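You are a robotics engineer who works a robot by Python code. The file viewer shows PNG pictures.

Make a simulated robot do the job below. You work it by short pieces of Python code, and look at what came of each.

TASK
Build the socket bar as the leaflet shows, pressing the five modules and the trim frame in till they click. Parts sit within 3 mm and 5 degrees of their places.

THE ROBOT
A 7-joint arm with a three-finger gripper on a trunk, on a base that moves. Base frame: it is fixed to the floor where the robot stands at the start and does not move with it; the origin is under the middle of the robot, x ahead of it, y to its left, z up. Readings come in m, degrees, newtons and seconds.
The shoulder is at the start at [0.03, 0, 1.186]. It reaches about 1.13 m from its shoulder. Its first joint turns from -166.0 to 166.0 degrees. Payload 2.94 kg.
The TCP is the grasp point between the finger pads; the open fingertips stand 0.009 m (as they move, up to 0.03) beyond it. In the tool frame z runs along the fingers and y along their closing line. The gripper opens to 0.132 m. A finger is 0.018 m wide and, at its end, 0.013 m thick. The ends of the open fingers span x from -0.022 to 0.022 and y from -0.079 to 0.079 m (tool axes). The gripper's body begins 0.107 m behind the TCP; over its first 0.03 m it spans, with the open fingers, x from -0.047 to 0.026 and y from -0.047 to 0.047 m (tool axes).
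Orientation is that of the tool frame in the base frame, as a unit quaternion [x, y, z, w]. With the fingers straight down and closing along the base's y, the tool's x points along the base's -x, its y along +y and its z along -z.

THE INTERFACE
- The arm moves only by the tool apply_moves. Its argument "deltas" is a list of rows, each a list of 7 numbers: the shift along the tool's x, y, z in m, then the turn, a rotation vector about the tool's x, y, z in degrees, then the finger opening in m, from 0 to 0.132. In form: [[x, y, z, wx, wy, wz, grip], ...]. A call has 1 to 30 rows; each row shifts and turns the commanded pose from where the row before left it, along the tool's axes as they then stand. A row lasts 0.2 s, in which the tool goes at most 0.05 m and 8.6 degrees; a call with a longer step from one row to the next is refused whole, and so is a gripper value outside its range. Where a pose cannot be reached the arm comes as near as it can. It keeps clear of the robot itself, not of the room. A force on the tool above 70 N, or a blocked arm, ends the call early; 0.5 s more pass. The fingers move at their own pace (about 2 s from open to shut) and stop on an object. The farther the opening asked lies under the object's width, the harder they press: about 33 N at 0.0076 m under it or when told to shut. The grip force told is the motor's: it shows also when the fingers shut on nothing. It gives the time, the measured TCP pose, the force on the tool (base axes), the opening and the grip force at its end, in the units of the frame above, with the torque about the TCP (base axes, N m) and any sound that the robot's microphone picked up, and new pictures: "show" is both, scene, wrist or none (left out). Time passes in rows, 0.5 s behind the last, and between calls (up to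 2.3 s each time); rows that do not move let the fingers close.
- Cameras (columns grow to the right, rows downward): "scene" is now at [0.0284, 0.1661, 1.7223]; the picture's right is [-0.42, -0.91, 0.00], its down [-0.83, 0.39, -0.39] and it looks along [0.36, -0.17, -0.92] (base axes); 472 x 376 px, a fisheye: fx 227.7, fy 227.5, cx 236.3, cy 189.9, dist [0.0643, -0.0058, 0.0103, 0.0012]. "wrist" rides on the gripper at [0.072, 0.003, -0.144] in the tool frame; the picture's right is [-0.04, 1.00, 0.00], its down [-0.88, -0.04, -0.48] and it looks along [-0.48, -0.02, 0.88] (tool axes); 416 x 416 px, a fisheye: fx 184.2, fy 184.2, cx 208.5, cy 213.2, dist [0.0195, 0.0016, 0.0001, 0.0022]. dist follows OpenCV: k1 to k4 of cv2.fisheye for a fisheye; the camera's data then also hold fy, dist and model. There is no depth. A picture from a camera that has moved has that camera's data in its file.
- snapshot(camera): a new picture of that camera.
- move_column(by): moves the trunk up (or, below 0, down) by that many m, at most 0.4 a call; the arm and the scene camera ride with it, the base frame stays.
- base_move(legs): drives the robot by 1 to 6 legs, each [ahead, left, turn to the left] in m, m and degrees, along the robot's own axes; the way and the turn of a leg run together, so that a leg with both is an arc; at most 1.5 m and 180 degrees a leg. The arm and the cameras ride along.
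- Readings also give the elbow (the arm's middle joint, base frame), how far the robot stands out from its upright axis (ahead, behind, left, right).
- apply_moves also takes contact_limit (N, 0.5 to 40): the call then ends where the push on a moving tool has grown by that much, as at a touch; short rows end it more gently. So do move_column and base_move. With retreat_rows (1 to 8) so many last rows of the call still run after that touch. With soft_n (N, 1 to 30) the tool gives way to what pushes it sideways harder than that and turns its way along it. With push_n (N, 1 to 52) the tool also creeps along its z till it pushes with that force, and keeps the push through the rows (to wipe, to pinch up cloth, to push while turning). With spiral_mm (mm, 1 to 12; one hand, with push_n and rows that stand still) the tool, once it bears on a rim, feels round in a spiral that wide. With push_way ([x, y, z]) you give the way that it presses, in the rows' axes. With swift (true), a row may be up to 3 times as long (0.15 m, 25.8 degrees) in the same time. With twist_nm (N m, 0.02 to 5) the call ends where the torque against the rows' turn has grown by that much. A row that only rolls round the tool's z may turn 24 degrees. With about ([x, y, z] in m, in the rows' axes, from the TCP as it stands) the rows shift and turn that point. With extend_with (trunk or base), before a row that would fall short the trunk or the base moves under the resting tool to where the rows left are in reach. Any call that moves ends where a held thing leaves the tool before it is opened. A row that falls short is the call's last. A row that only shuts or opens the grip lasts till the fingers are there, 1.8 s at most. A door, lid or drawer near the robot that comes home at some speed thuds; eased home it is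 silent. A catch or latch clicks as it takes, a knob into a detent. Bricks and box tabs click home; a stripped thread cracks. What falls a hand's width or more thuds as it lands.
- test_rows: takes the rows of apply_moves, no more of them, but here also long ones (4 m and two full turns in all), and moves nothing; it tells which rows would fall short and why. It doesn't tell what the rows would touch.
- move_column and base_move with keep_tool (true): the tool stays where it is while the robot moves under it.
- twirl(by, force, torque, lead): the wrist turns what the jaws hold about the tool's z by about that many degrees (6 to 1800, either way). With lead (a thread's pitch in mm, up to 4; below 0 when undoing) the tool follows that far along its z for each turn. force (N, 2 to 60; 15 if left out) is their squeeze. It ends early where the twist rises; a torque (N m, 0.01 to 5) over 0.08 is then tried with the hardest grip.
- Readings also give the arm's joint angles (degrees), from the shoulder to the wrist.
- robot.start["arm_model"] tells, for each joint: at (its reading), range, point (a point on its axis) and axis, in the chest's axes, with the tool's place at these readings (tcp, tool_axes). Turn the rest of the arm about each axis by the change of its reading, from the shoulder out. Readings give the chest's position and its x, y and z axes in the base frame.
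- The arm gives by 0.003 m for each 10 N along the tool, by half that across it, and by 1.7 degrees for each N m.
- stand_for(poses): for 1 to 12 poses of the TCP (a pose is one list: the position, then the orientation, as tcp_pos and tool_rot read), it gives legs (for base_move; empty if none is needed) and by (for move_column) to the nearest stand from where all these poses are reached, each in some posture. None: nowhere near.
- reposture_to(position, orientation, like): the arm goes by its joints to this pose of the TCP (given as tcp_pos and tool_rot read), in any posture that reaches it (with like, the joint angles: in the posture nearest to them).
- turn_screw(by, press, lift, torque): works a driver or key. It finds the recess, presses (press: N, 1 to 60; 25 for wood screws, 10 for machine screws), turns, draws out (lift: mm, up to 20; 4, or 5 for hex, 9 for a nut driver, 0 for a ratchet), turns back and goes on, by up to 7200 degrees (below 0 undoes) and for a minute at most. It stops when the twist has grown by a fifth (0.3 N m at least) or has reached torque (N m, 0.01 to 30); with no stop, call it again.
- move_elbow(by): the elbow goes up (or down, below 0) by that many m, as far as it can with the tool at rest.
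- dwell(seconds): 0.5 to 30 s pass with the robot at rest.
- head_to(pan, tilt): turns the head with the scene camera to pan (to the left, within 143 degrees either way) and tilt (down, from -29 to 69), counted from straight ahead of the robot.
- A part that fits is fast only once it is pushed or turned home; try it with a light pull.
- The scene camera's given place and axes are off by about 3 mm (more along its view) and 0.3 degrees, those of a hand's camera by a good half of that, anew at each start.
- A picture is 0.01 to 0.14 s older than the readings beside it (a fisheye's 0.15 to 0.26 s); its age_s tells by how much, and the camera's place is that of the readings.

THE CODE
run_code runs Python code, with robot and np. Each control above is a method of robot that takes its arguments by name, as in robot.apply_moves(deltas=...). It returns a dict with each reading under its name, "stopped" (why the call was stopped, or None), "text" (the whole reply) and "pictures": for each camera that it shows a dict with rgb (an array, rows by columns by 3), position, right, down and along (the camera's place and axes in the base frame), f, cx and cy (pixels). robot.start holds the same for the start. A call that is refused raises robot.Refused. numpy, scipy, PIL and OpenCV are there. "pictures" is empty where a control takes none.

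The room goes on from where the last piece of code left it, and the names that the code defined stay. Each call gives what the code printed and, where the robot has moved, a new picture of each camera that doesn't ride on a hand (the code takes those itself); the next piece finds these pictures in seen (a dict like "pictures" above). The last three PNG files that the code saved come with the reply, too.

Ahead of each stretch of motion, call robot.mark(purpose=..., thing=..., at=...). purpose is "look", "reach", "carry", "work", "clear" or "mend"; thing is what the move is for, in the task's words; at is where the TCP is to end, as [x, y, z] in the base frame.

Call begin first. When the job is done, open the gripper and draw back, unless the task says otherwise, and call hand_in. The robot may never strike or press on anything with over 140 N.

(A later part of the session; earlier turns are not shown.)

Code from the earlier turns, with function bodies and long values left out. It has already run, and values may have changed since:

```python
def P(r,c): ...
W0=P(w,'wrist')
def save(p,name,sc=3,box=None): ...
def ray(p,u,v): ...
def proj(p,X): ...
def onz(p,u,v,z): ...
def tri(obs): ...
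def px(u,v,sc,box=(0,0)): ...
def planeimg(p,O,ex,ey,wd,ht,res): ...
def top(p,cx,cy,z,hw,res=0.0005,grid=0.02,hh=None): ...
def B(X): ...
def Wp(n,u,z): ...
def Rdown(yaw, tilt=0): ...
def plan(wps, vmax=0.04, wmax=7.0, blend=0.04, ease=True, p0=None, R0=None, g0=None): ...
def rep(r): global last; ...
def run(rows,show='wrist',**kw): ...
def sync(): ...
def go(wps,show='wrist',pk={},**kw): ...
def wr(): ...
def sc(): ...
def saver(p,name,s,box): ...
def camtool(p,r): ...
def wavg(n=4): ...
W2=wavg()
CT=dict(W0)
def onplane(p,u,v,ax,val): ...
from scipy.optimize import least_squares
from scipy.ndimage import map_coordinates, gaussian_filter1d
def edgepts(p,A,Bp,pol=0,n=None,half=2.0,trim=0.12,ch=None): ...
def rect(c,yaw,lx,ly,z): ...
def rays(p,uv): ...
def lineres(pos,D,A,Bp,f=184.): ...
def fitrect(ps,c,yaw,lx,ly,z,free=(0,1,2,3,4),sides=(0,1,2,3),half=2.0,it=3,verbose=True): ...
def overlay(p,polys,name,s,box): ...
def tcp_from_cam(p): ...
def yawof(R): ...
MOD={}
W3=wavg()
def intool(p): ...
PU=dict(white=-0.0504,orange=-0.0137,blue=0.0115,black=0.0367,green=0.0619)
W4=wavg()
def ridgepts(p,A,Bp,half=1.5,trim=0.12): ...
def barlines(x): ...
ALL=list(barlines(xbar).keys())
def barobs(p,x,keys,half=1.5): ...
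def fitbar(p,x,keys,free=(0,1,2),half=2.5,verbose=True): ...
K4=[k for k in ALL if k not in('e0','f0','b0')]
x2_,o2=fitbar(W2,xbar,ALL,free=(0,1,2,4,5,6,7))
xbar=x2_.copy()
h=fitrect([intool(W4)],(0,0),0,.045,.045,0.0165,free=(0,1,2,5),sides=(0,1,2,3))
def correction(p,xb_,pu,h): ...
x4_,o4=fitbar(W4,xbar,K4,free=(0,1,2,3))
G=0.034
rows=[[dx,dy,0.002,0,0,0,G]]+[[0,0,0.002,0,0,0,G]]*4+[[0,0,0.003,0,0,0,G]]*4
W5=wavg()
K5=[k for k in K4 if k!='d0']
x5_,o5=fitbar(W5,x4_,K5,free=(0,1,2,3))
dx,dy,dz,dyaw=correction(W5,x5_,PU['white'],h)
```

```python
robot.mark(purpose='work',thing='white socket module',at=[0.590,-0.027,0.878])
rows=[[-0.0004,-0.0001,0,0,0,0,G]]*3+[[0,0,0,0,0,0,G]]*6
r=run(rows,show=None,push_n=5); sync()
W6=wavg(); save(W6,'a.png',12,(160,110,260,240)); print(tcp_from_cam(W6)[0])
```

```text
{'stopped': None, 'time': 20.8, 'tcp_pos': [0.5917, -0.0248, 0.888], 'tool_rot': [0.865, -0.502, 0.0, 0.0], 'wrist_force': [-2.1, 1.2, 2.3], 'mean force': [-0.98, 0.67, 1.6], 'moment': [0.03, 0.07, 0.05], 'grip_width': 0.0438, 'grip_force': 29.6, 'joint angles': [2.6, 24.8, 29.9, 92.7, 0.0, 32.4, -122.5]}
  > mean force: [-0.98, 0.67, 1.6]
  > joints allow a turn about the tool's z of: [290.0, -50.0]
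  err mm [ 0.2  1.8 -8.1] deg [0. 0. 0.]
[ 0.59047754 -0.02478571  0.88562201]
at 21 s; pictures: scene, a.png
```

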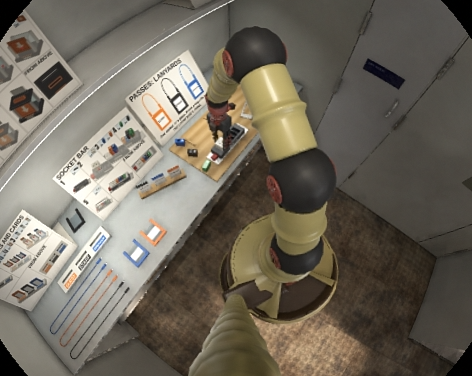

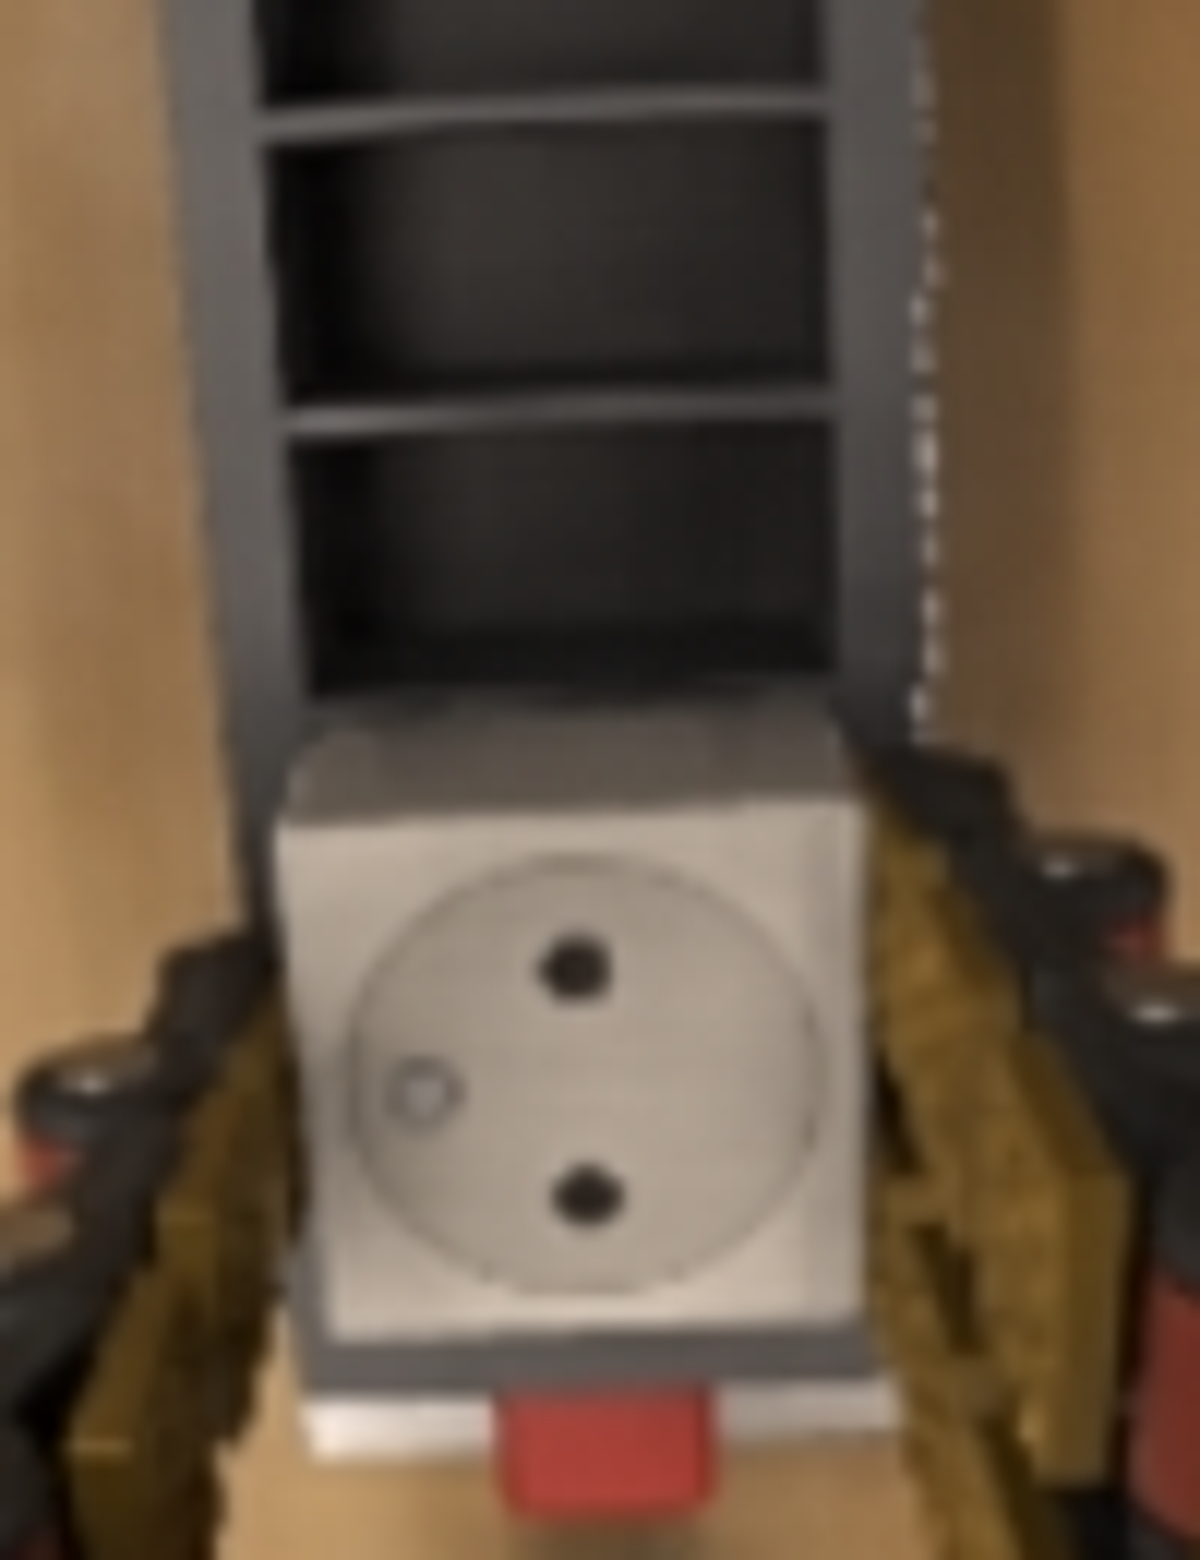

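```python
r=run([[0,0,0,0,0,0,G]]*8,show=None,push_n=22); sync()
W7=wavg(); save(W7,'a.png',12,(160,110,260,240)); print(tcp_from_cam(W7)[0])
x7_,_=fitbar(W7,x5_,K5,free=(0,1,2,3)); correction(W7,x7_,PU['white'],h)
h7=fitrect([intool(W7)],(0,0),0,.045,.045,0.0165,free=(0,1,2,5),sides=(0,1,2,3))
```

```text
{'stopped': None, 'time': 22.5, 'tcp_pos': [0.5911, -0.0244, 0.8792], 'tool_rot': [0.865, -0.502, 0.0, 0.0], 'wrist_force': [-6.1, 1.0, 21.2], 'mean force': [-5.07, 0.46, 14.66], 'moment': [0.12, 0.16, 0.12], 'grip_width': 0.0438, 'grip_force': 29.1, 'joint angles': [2.6, 26.0, 30.1, 91.9, 0.1, 32.0, -122.5]}
  > mean force: [-5.07, 0.46, 14.66]
  > joints allow a turn about the tool's z of: [290.0, -50.0]
  err mm [-0.6  0.4 -8.8] deg [0. 0. 0.]
[ 0.591089   -0.02363684  0.87839511]
[ 6.16500e-01 -6.77000e-02  2.96723e+01  8.45500e-01  1.46500e-01
  4.54000e-02  2.52000e-02 -2.63000e-02] rms 0.18
tool dx 0.75 dy 0.22 mm, rim at tool z 32.9, dyaw(base) -0.20
c [-0.0002 -0.0006] yaw -0.47  size 45.0 x 45.0  z 0.0163  rms 0.23
at 23 s; pictures: scene, a.png
```

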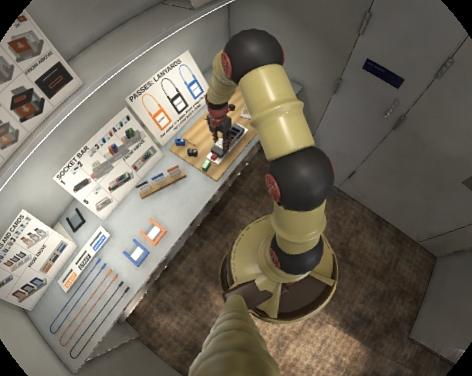

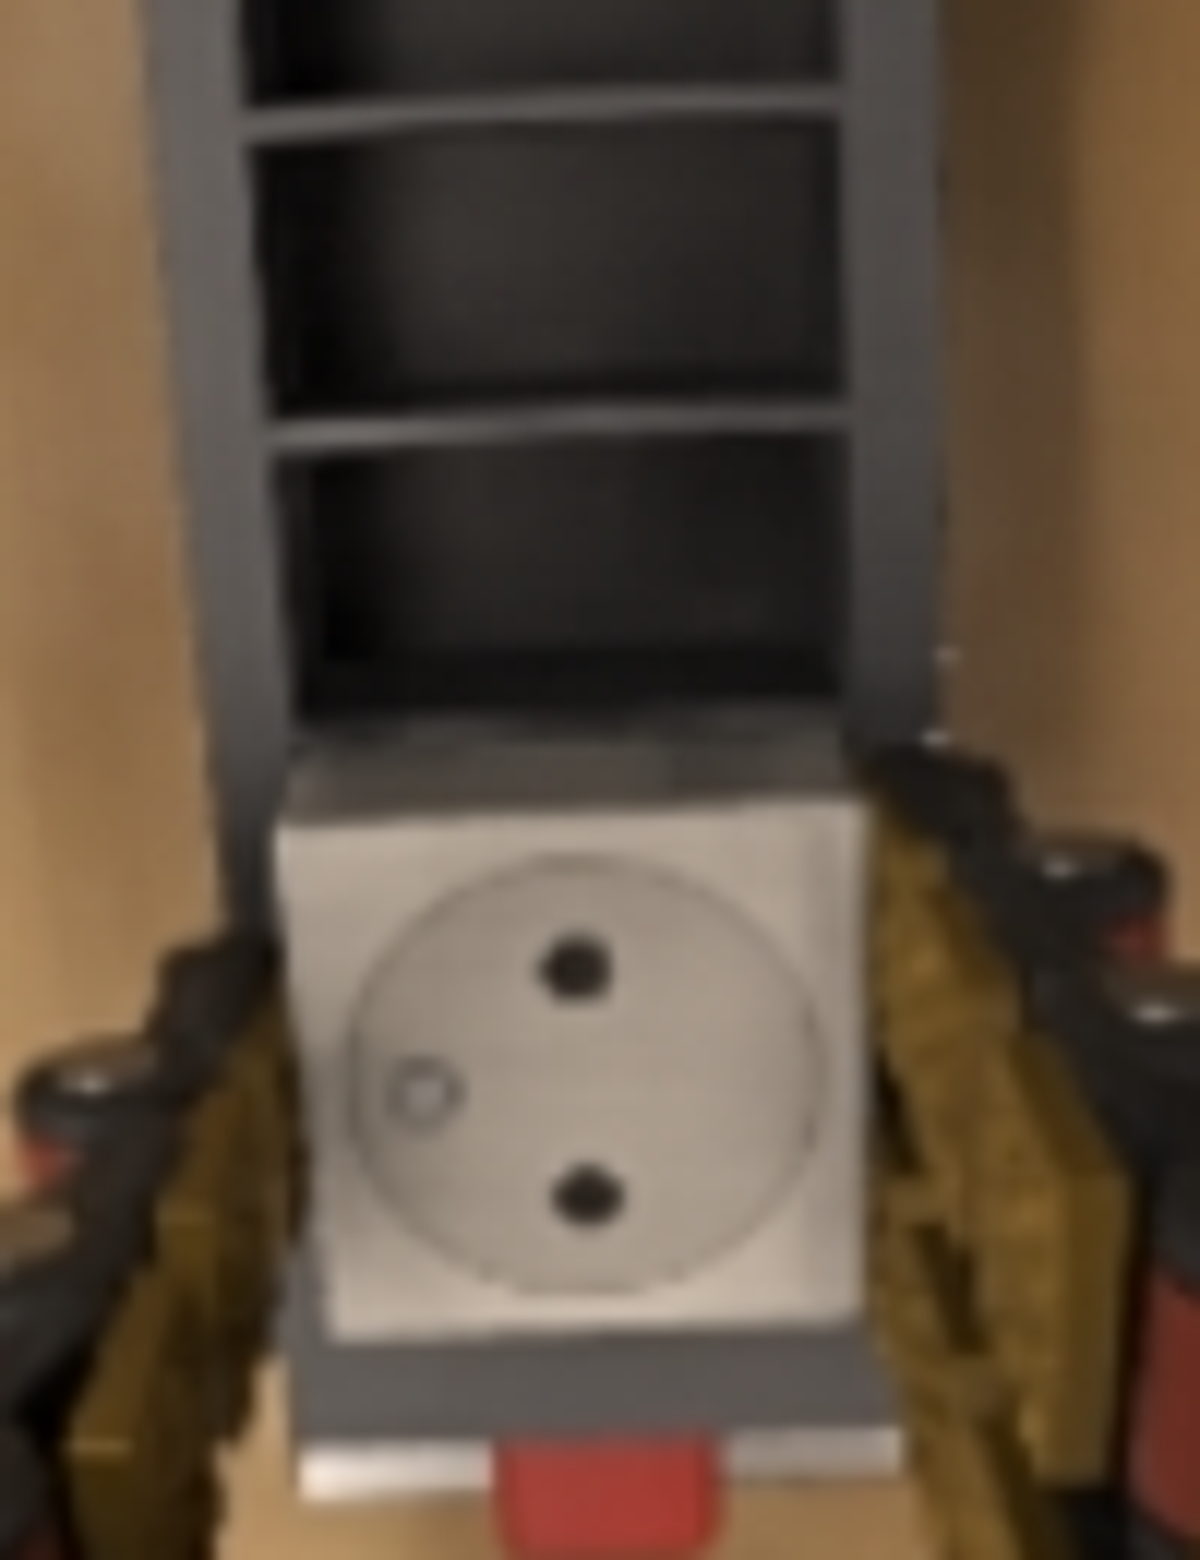

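```python
r=run([[-0.0002,0.0003,0,0,0,0,G]]*2+[[0,0,0,0,0,0,G]]*6,show=None,push_n=38); sync()
W8=wavg(); save(W8,'a.png',12,(160,110,260,240)); print(tcp_from_cam(W8)[0])
x8_,_=fitbar(W8,x7_,K5,free=(0,1,2,3)); correction(W8,x8_,PU['white'],h)
h8=fitrect([intool(W8)],(0,0),0,.045,.045,0.0165,free=(0,1,2,5),sides=(0,1,2,3))
for p in (W2,W3,W4,W5,W7,W8): fitrect([p],MOD['green'][:2],MOD['green'][2],.0445,.022,.8413,free=(0,1,2),half=2.5)
```

```text
{'stopped': None, 'time': 24.4, 'tcp_pos': [0.5913, -0.0245, 0.8791], 'tool_rot': [0.865, -0.502, -0.001, 0.001], 'wrist_force': [-9.8, 2.5, 35.8], 'mean force': [-9.38, 2.42, 37.28], 'moment': [0.26, 0.32, 0.0], 'grip_width': 0.0438, 'grip_force': 29.1, 'joint angles': [2.7, 26.3, 30.1, 91.5, 0.1, 32.3, -122.5]}
  > mean force: [-9.38, 2.42, 37.28]
  > joints allow a turn about the tool's z of: [290.0, -50.0]
  err mm [ 0.9 -0.1 -0.1] deg [-0.04  0.16  0.  ]
[ 0.59126519 -0.02365843  0.87833558]
[ 6.16700e-01 -6.77000e-02  2.96681e+01  8.45500e-01  1.46500e-01
  4.54000e-02  2.52000e-02 -2.63000e-02] rms 0.18
tool dx 0.73 dy 0.25 mm, rim at tool z 32.9, dyaw(base) -0.17
c [-0.0002 -0.0006] yaw -0.42  size 45.0 x 45.0  z 0.0163  rms 0.25
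c [0.528  0.0765] yaw -50.51  size 44.5 x 22.0  z 0.8413  rms 0.28
c [0.5271 0.079 ] yaw -50.92  size 44.5 x 22.0  z 0.8413  rms 0.41
c [0.5275 0.0771] yaw -54.94  size 44.5 x 22.0  z 0.8413  rms 0.54
c [0.5281 0.0763] yaw -56.59  size 44.5 x 22.0  z 0.8413  rms 0.55
c [0.5286 0.0791] yaw -55.51  size 44.5 x 22.0  z 0.8413  rms 0.57
c [0.5286 0.0791] yaw -57.03  size 44.5 x 22.0  z 0.8413  rms 0.58
at 24 s; pictures: scene, a.png
```

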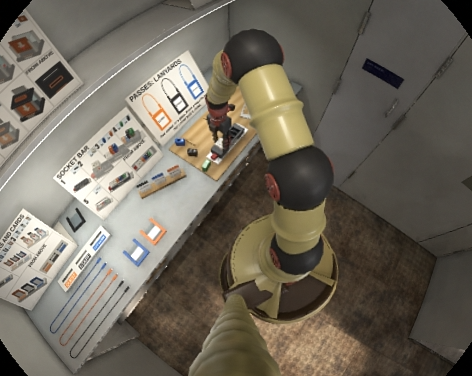

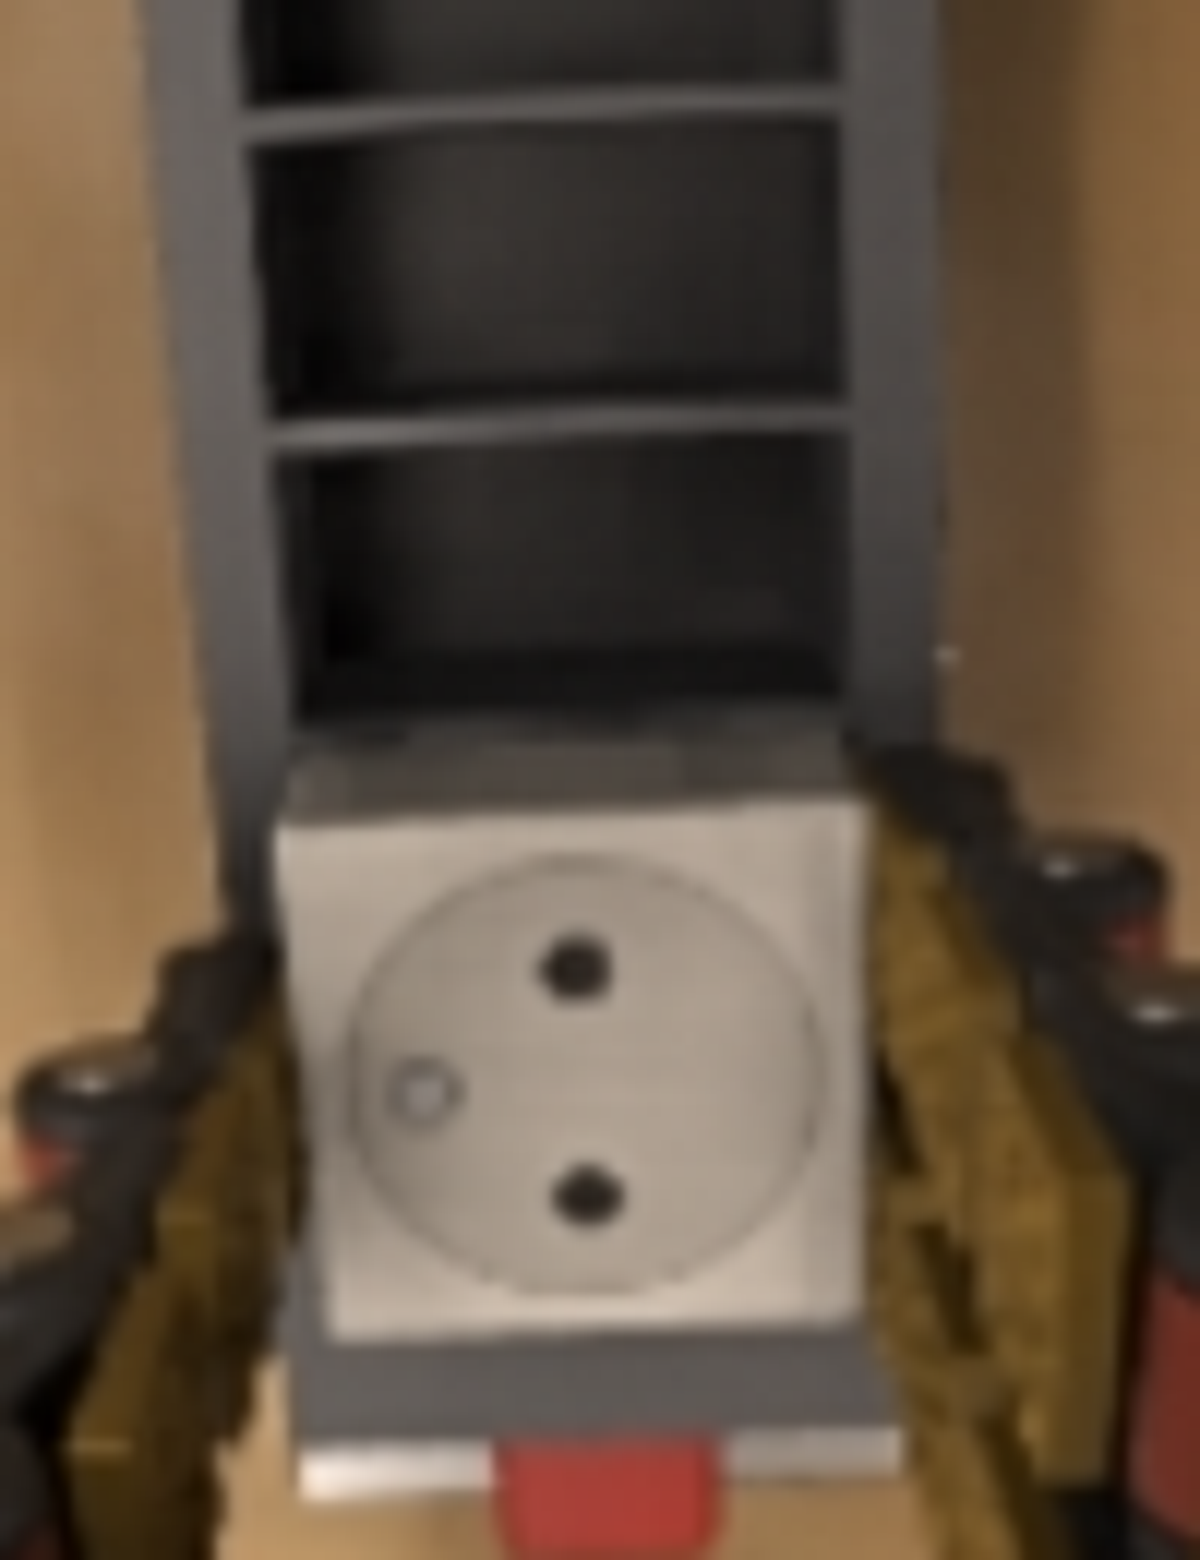

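```python
print(r['text'])
save(W8,'a.png',24,(215,160,260,200)); save(W8,'b.png',24,(160,170,205,210)); save(W4,'c.png',24,(215,160,260,200))
```

```text
time: 24.4
tcp_pos: [0.5913, -0.0245, 0.8791]
tool_rot: [0.865, -0.502, -0.001, 0.001]
wrist_force: [-9.8, 2.5, 35.8]
mean force: [-9.38, 2.42, 37.28]
moment: [0.26, 0.32, 0.0]
grip_width: 0.0438
grip_force: 29.1
joint angles: [2.7, 26.3, 30.1, 91.5, 0.1, 32.3, -122.5]
elbow: [0.3392, -0.0164, 1.4769]
joints allow a turn about the tool's z of: [290.0, -50.0]
trunk travel left (down, up): [-0.25, 0.29]
robot x, y, heading: [-0.0009, 0.0016, 0.1]
stands out: [0.646, 0.27, 0.275, 0.27]
chest position: [0.0005, 0.0014, 1.1857]
chest axes: [[1.0, 0.0, 0.0002], [0.0, 1.0, -0.0012], [-0.0002, 0.0012, 1.0]]
head pan, tilt: [-24.9, 66.7]
at 24 s; pictures: a.png, b.png, c.png
```

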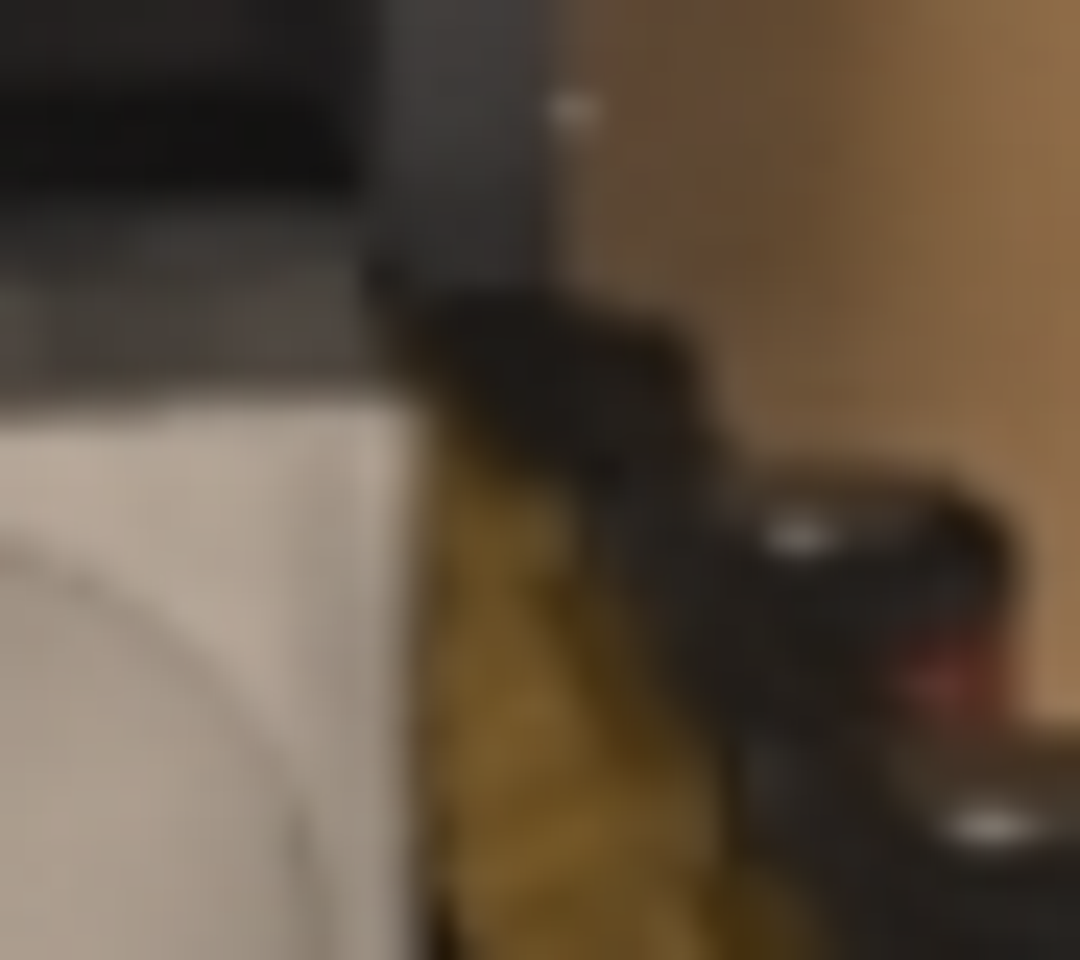

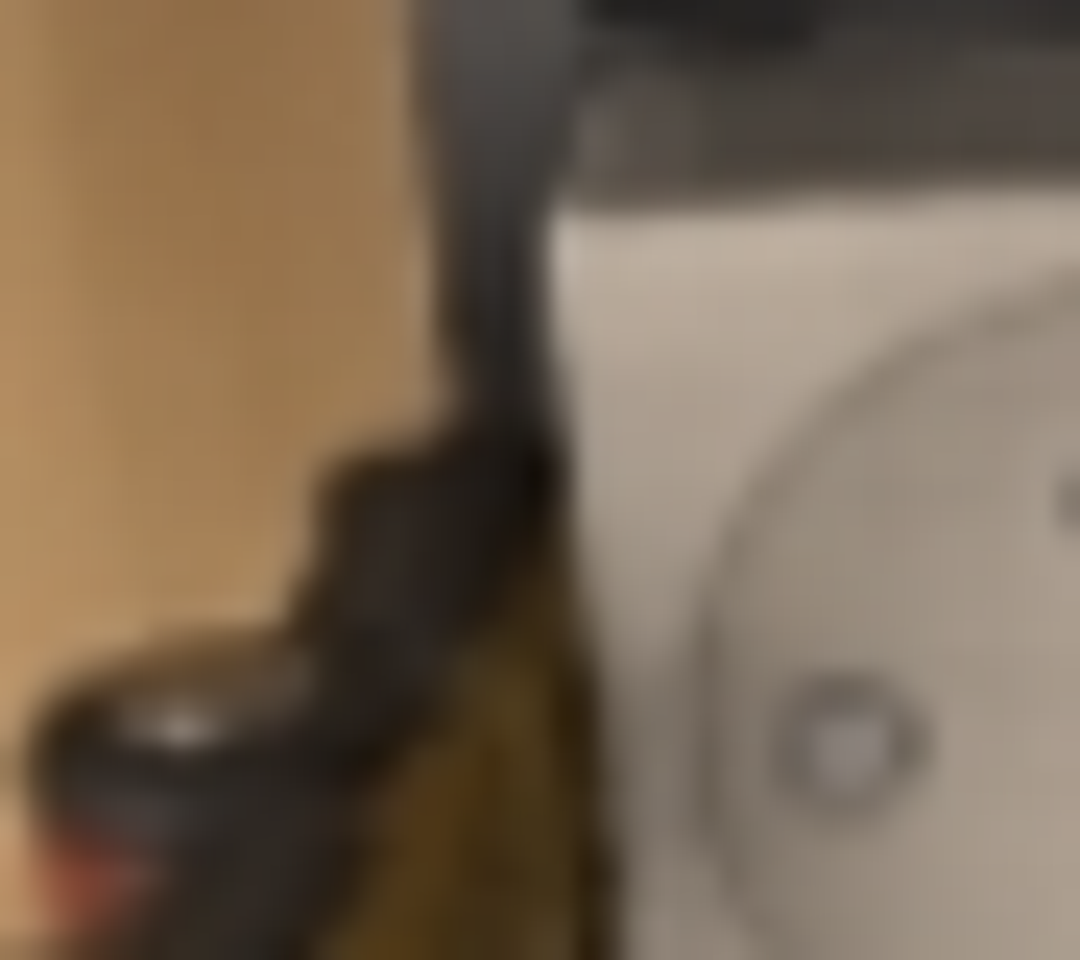

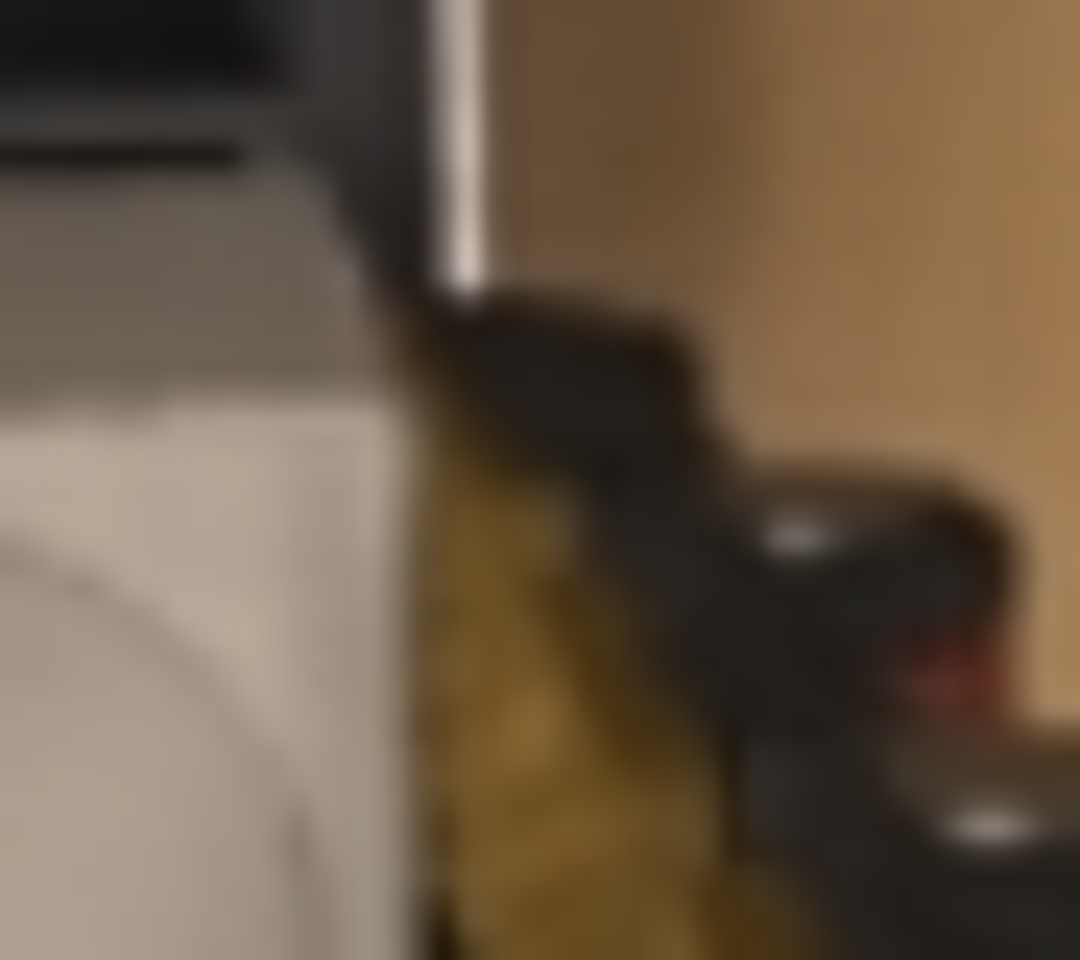

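```python
rows=[[0,0.0002,-0.004,0,0,0,G],[0,0.0002,-0.004,0,0,0,G],[0,0,0,0,0,0,G],[0,0,0,0,0,0,G]]
r=run(rows,show=None)
r=run([[0,0,0,0,0,0,0.049]]*3,show=None); sync()
W9=wavg(); save(W9,'a.png',12,(160,110,260,240)); print(tcp_from_cam(W9)[0])
x9_,_=fitbar(W9,x8_,K5,free=(0,1,2,3)); correction(W9,x9_,PU['white'],h)
h9=fitrect([intool(W9)],(0,0),0,.045,.045,0.0165,free=(0,1,2,5),sides=(0,1,2,3))
```

```text
{'stopped': None, 'time': 25.3, 'tcp_pos': [0.5913, -0.0245, 0.8792], 'tool_rot': [0.864, -0.503, -0.001, 0.001], 'wrist_force': [-5.8, 0.7, 20.7], 'mean force': [-5.79, 2.49, 21.44], 'moment': [0.05, 0.26, -0.17], 'grip_width': 0.0438, 'grip_force': 29.1, 'joint angles': [2.7, 25.9, 30.2, 91.9, 0.2, 32.1, -122.6]}
  > mean force: [-5.79, 2.49, 21.44]
  > joints allow a turn about the tool's z of: [290.0, -50.0]
  err mm [ 0.3  0.2 -7.9] deg [-0.   -0.   -0.16]
{'stopped': None, 'time': 27.4, 'tcp_pos': [0.5911, -0.0243, 0.8799], 'tool_rot': [0.865, -0.502, 0.0, 0.001], 'wrist_force': [-0.3, 0.6, -0.3], 'mean force': [0.88, -0.65, -0.84], 'moment': [-0.02, 0.0, -0.02], 'grip_width': 0.0488, 'grip_force': 0.1, 'joint angles': [2.6, 25.1, 30.4, 92.6, -0.1, 31.7, -122.3]}
  > mean force: [0.88, -0.65, -0.84]
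  > joints allow a turn about the tool's z of: [290.0, -50.0]
  err mm [ 0.1  0.4 -7.2] deg [-0.06 -0.1   0.  ]
[ 0.5908459  -0.02415732  0.87986287]
[ 6.17300e-01 -6.85000e-02  2.96404e+01  8.46100e-01  1.46500e-01
  4.54000e-02  2.52000e-02 -2.63000e-02] rms 0.19
tool dx 1.45 dy -0.55 mm, rim at tool z 33.7, dyaw(base) -0.20
c [ 0.0007 -0.001 ] yaw -0.32  size 45.0 x 45.0  z 0.0164  rms 0.23
at 27 s; pictures: scene, a.png
```

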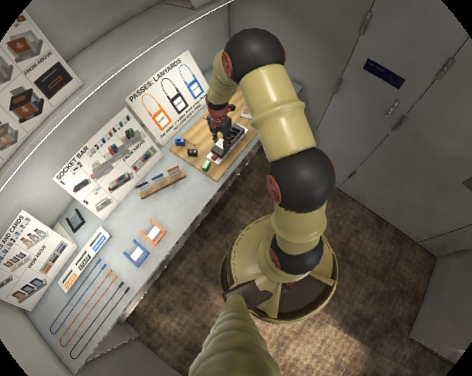

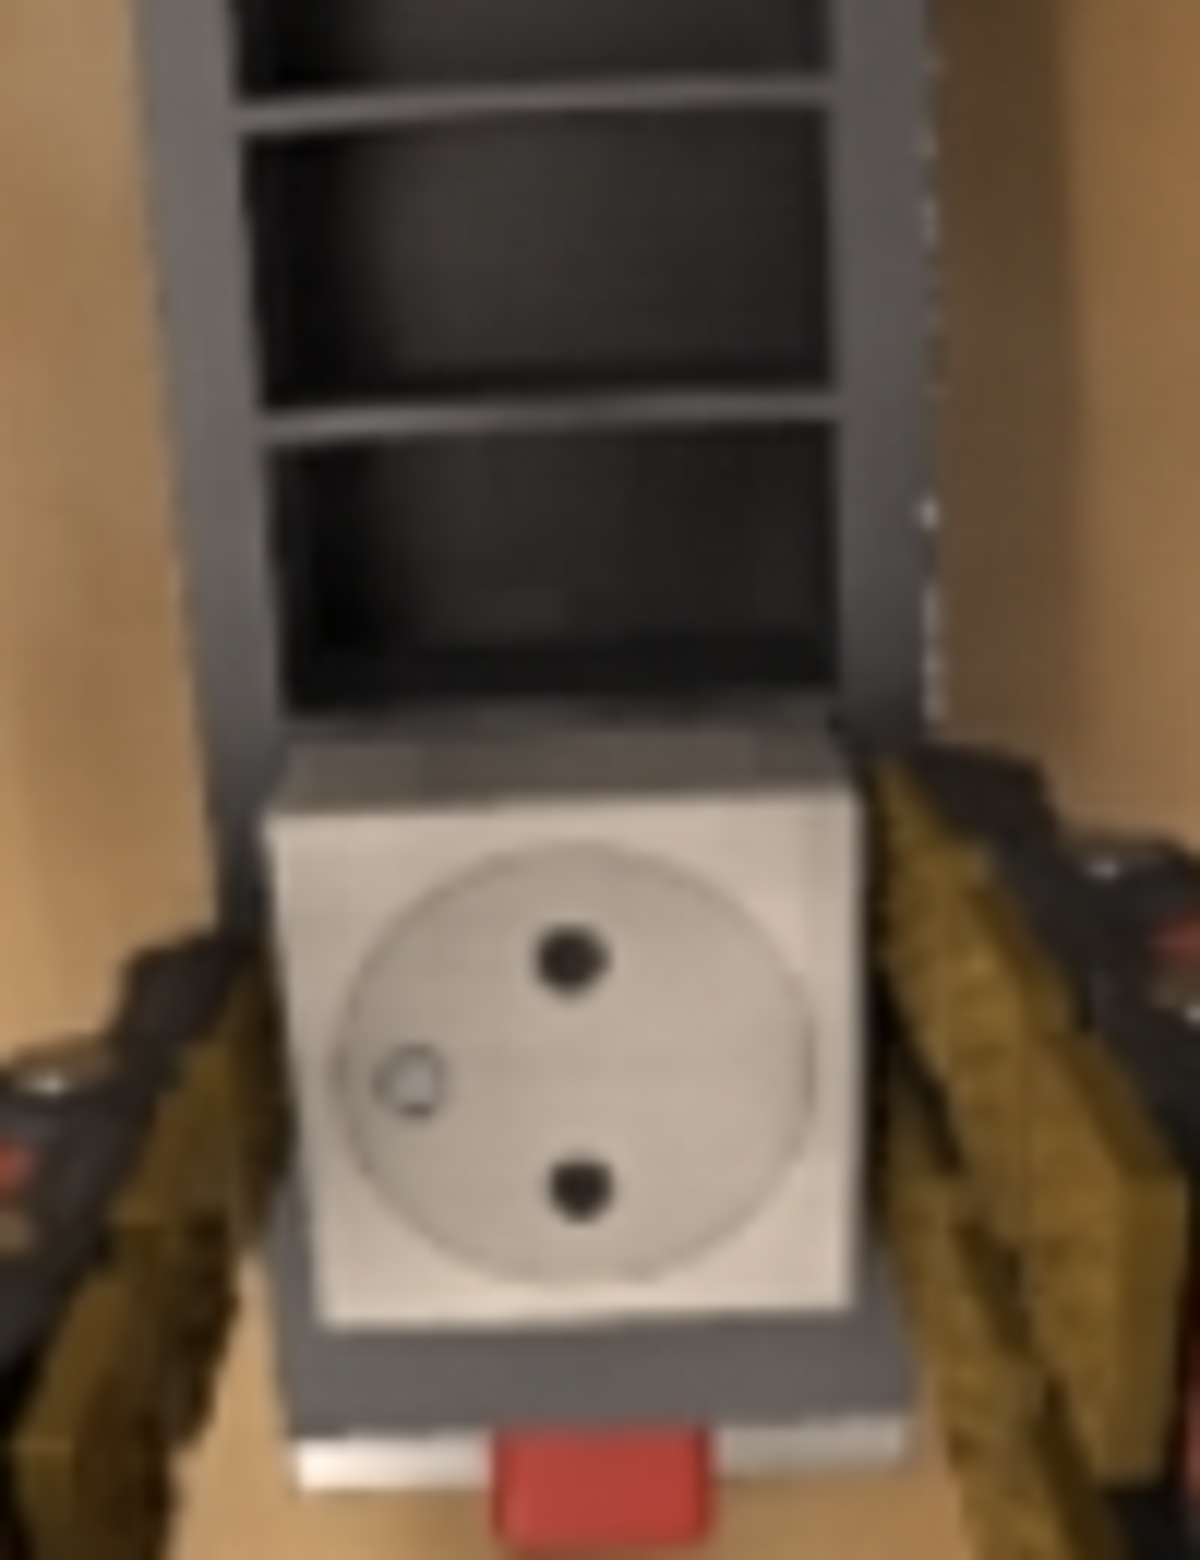

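```python
robot.mark(purpose='work',thing='white socket module',at=[0.591,-0.025,0.888])
rows=[[0,0,-0.008,0,0,0,0.049],[0,0,-0.010,0,0,0,0.049],[0.0005,-0.0008,-0.005,0,0,0,0.049],[0,0,0,0,0,0,0.0]]
r=run(rows,show=None)
W10=wavg(); print(tcp_from_cam(W10)[0])
save(W10,'b.png',8,(140,110,280,260))
r=run([[0,0,0,0,0,0,0.0]]*10,show=None,push_n=30); sync()
W11=wavg(); save(W11,'a.png',8,(140,110,280,260)); print(tcp_from_cam(W11)[0])
x11_,_=fitbar(W11,x9_,K5,free=(0,1,2,3)); correction(W11,x11_,PU['white'],h)
```

```text
{'stopped': None, 'time': 30.1, 'tcp_pos': [0.5917, -0.0247, 0.8942], 'tool_rot': [0.865, -0.502, -0.001, -0.001], 'wrist_force': [-0.9, 3.4, 1.8], 'moment': [0.13, 0.09, 0.01], 'grip_width': 0.044, 'grip_force': 31.5, 'joint angles': [2.8, 24.0, 29.8, 93.0, 0.5, 33.0, -123.1]}
  > joints allow a turn about the tool's z of: [290.0, -50.0]
  err mm [-0.4 -0.4 -8.7] deg [ 0.26 -0.02 -0.  ]
[ 0.59113471 -0.02433577  0.89328422]
{'stopped': None, 'time': 32.3, 'tcp_pos': [0.5914, -0.0262, 0.8893], 'tool_rot': [0.865, -0.502, -0.002, -0.001], 'wrist_force': [-10.3, 4.4, 29.9], 'mean force': [-7.96, 3.78, 24.01], 'moment': [0.19, 0.33, 0.0], 'grip_width': 0.044, 'grip_force': 32.1, 'joint angles': [2.9, 25.4, 29.8, 91.8, 0.7, 33.2, -123.2], 'heard': 'snap'}
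  > mean force: [-7.96, 3.78, 24.01]
  > joints allow a turn about the tool's z of: [290.0, -50.0]
  > heard: snap
  err mm [ -0.7  -1.9 -13.6] deg [ 0.31  0.08 -0.  ]
[ 0.59130551 -0.0255989   0.88848703]
[ 6.16900e-01 -6.97000e-02  2.97386e+01  8.46300e-01  1.46500e-01
  4.54000e-02  2.52000e-02 -2.63000e-02] rms 0.17
tool dx 1.01 dy 0.25 mm, rim at tool z 42.2, dyaw(base) -0.06
at 32 s; pictures: scene, b.png, a.png
```

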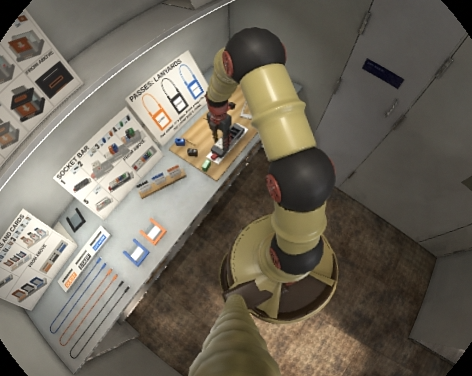

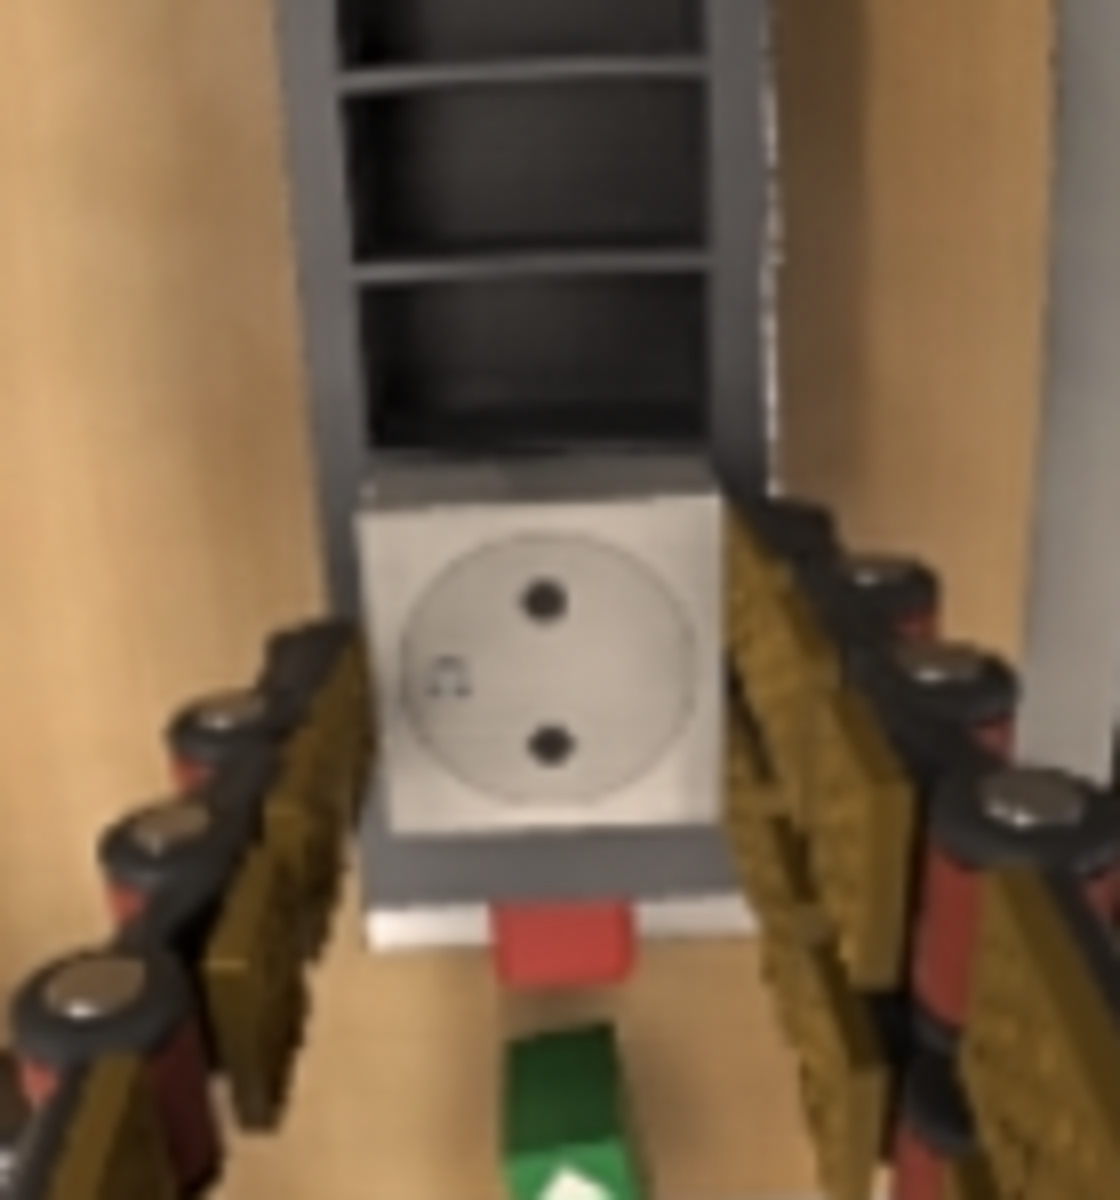

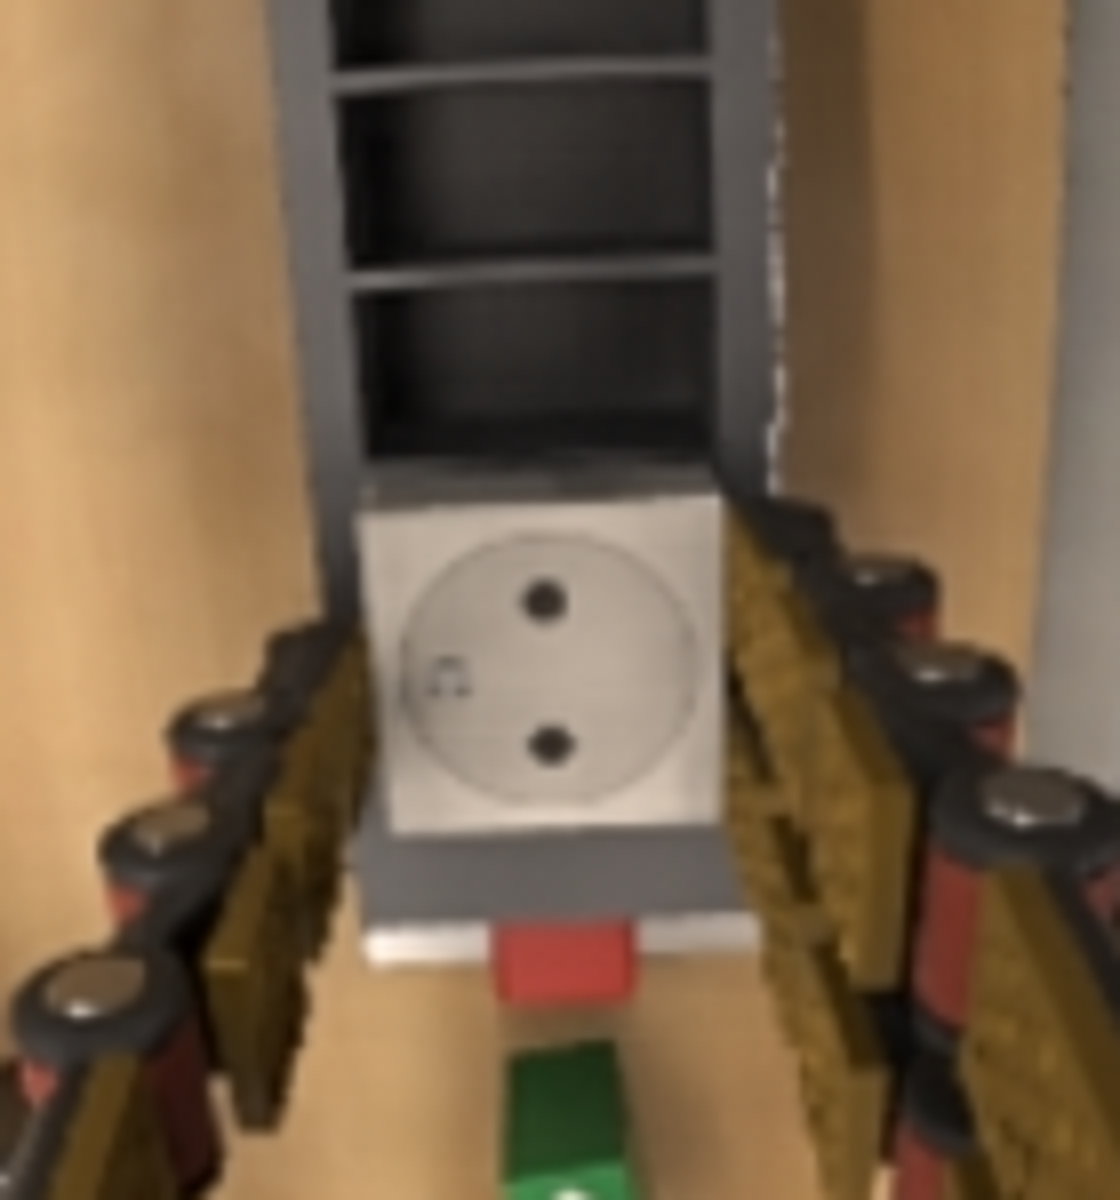

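```python
h11=fitrect([intool(W11)],(0,0),0,.045,.045,0.029,free=(0,1,2,5),sides=(0,1,2,3))
rows=[[0,0,-0.004,0,0,0,0.0]]*4+[[0,0,0,0,0,0,0.0]]*3
r=run(rows,show=None); sync()
W12=wavg(); print(tcp_from_cam(W12)[0])
x12_,_=fitbar(W12,x11_,K5,free=(0,1,2,3)); correction(W12,x12_,PU['white'],h)
h12=fitrect([intool(W12)],(0,0),0,.045,.045,0.029,free=(0,1,2,5),sides=(0,1,2,3))
```

```text
c [ 0.0003 -0.0006] yaw -0.55  size 45.0 x 45.0  z 0.0310  rms 0.21
{'stopped': None, 'time': 33.8, 'tcp_pos': [0.5914, -0.0246, 0.89], 'tool_rot': [0.865, -0.502, -0.002, -0.001], 'wrist_force': [-0.5, 1.5, -1.7], 'mean force': [-1.49, 1.03, -2.07], 'moment': [0.04, 0.05, -0.01], 'grip_width': 0.0435, 'grip_force': 31.4, 'joint angles': [2.8, 24.2, 30.1, 92.8, 0.5, 32.7, -123.0]}
  > mean force: [-1.49, 1.03, -2.07]
  > joints allow a turn about the tool's z of: [290.0, -50.0]
  err mm [ -0.    1.7 -15.3] deg [0. 0. 0.]
[ 0.59009557 -0.02620349  0.88935735]
[ 6.15700e-01 -7.04000e-02  2.97854e+01  8.46700e-01  1.46500e-01
  4.54000e-02  2.52000e-02 -2.63000e-02] rms 0.17
tool dx 1.07 dy 0.22 mm, rim at tool z 42.7, dyaw(base) -0.06
c [ 0.0003 -0.0006] yaw -0.52  size 45.0 x 45.0  z 0.0309  rms 0.19
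at 34 s; pictures: scene
```

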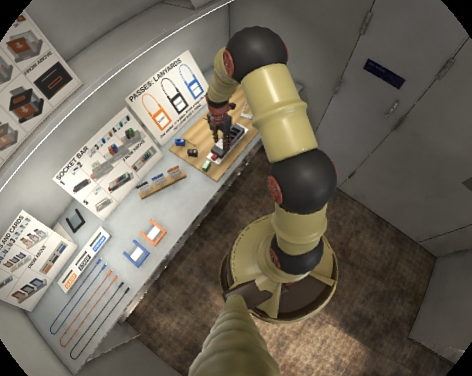

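```python
Q=np.array([onz(W2,*px(*c,12,(30,165)),0.8413) for c in [(897,1143),(850,1215),(1063,1335)]]);print(Q, np.linalg.norm(Q[1]-Q[0]),np.linalg.norm(Q[2]-Q[1]))
Q=np.array([onz(W0,*px(*c,7,(125,155)),0.8413) for c in [(440,858),(428,884),(515,914),(526,886)]]);print(Q,Q.mean(0))
d=Q[0]+Q[1]-Q[2]-Q[3]
MOD['orange']=fitrect([W0],Q.mean(0),np.degrees(np.arctan2(d[1],d[0])),.045,.0225,.8413,free=(0,1,2),half=1.5)
print(B([*MOD['orange'][:2],0]))
# finger tips at the measured length
for uv in [(163,398),(178,525),(778,270),(772,425),(770,465),(762,575)]:
    print(onplane(CT,*px(*uv,8,(150,140)),2,0.0295).round(4))
save(W12,'a.png',14,(170,155,260,235))
```

```text
[[ 0.85060936 -0.17039554  0.8413    ]
 [ 0.86850352 -0.1839401   0.8413    ]
 [ 0.88743831 -0.15108928  0.8413    ]] 0.022442282565172982 0.03791705615465932
[[ 0.84597192 -0.1709808   0.8413    ]
 [ 0.86521576 -0.17915598  0.8413    ]
 [ 0.88883523 -0.13849114  0.8413    ]
 [ 0.86723268 -0.13141275  0.8413    ]] [ 0.8668139  -0.15501017  0.8413    ]
c [ 0.8686 -0.1549] yaw -118.97  size 45.0 x 22.5  z 0.8413  rms 0.50
[0.6778 0.5649 0.    ]
[ 0.0076 -0.0391  0.0295]
[-0.0104 -0.0394  0.0295]
[0.0213 0.0386 0.0295]
[0.0006 0.0385 0.0295]
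[-0.005   0.0385  0.0295]
[-0.0212  0.0382  0.0295]
at 34 s; pictures: a.png
```

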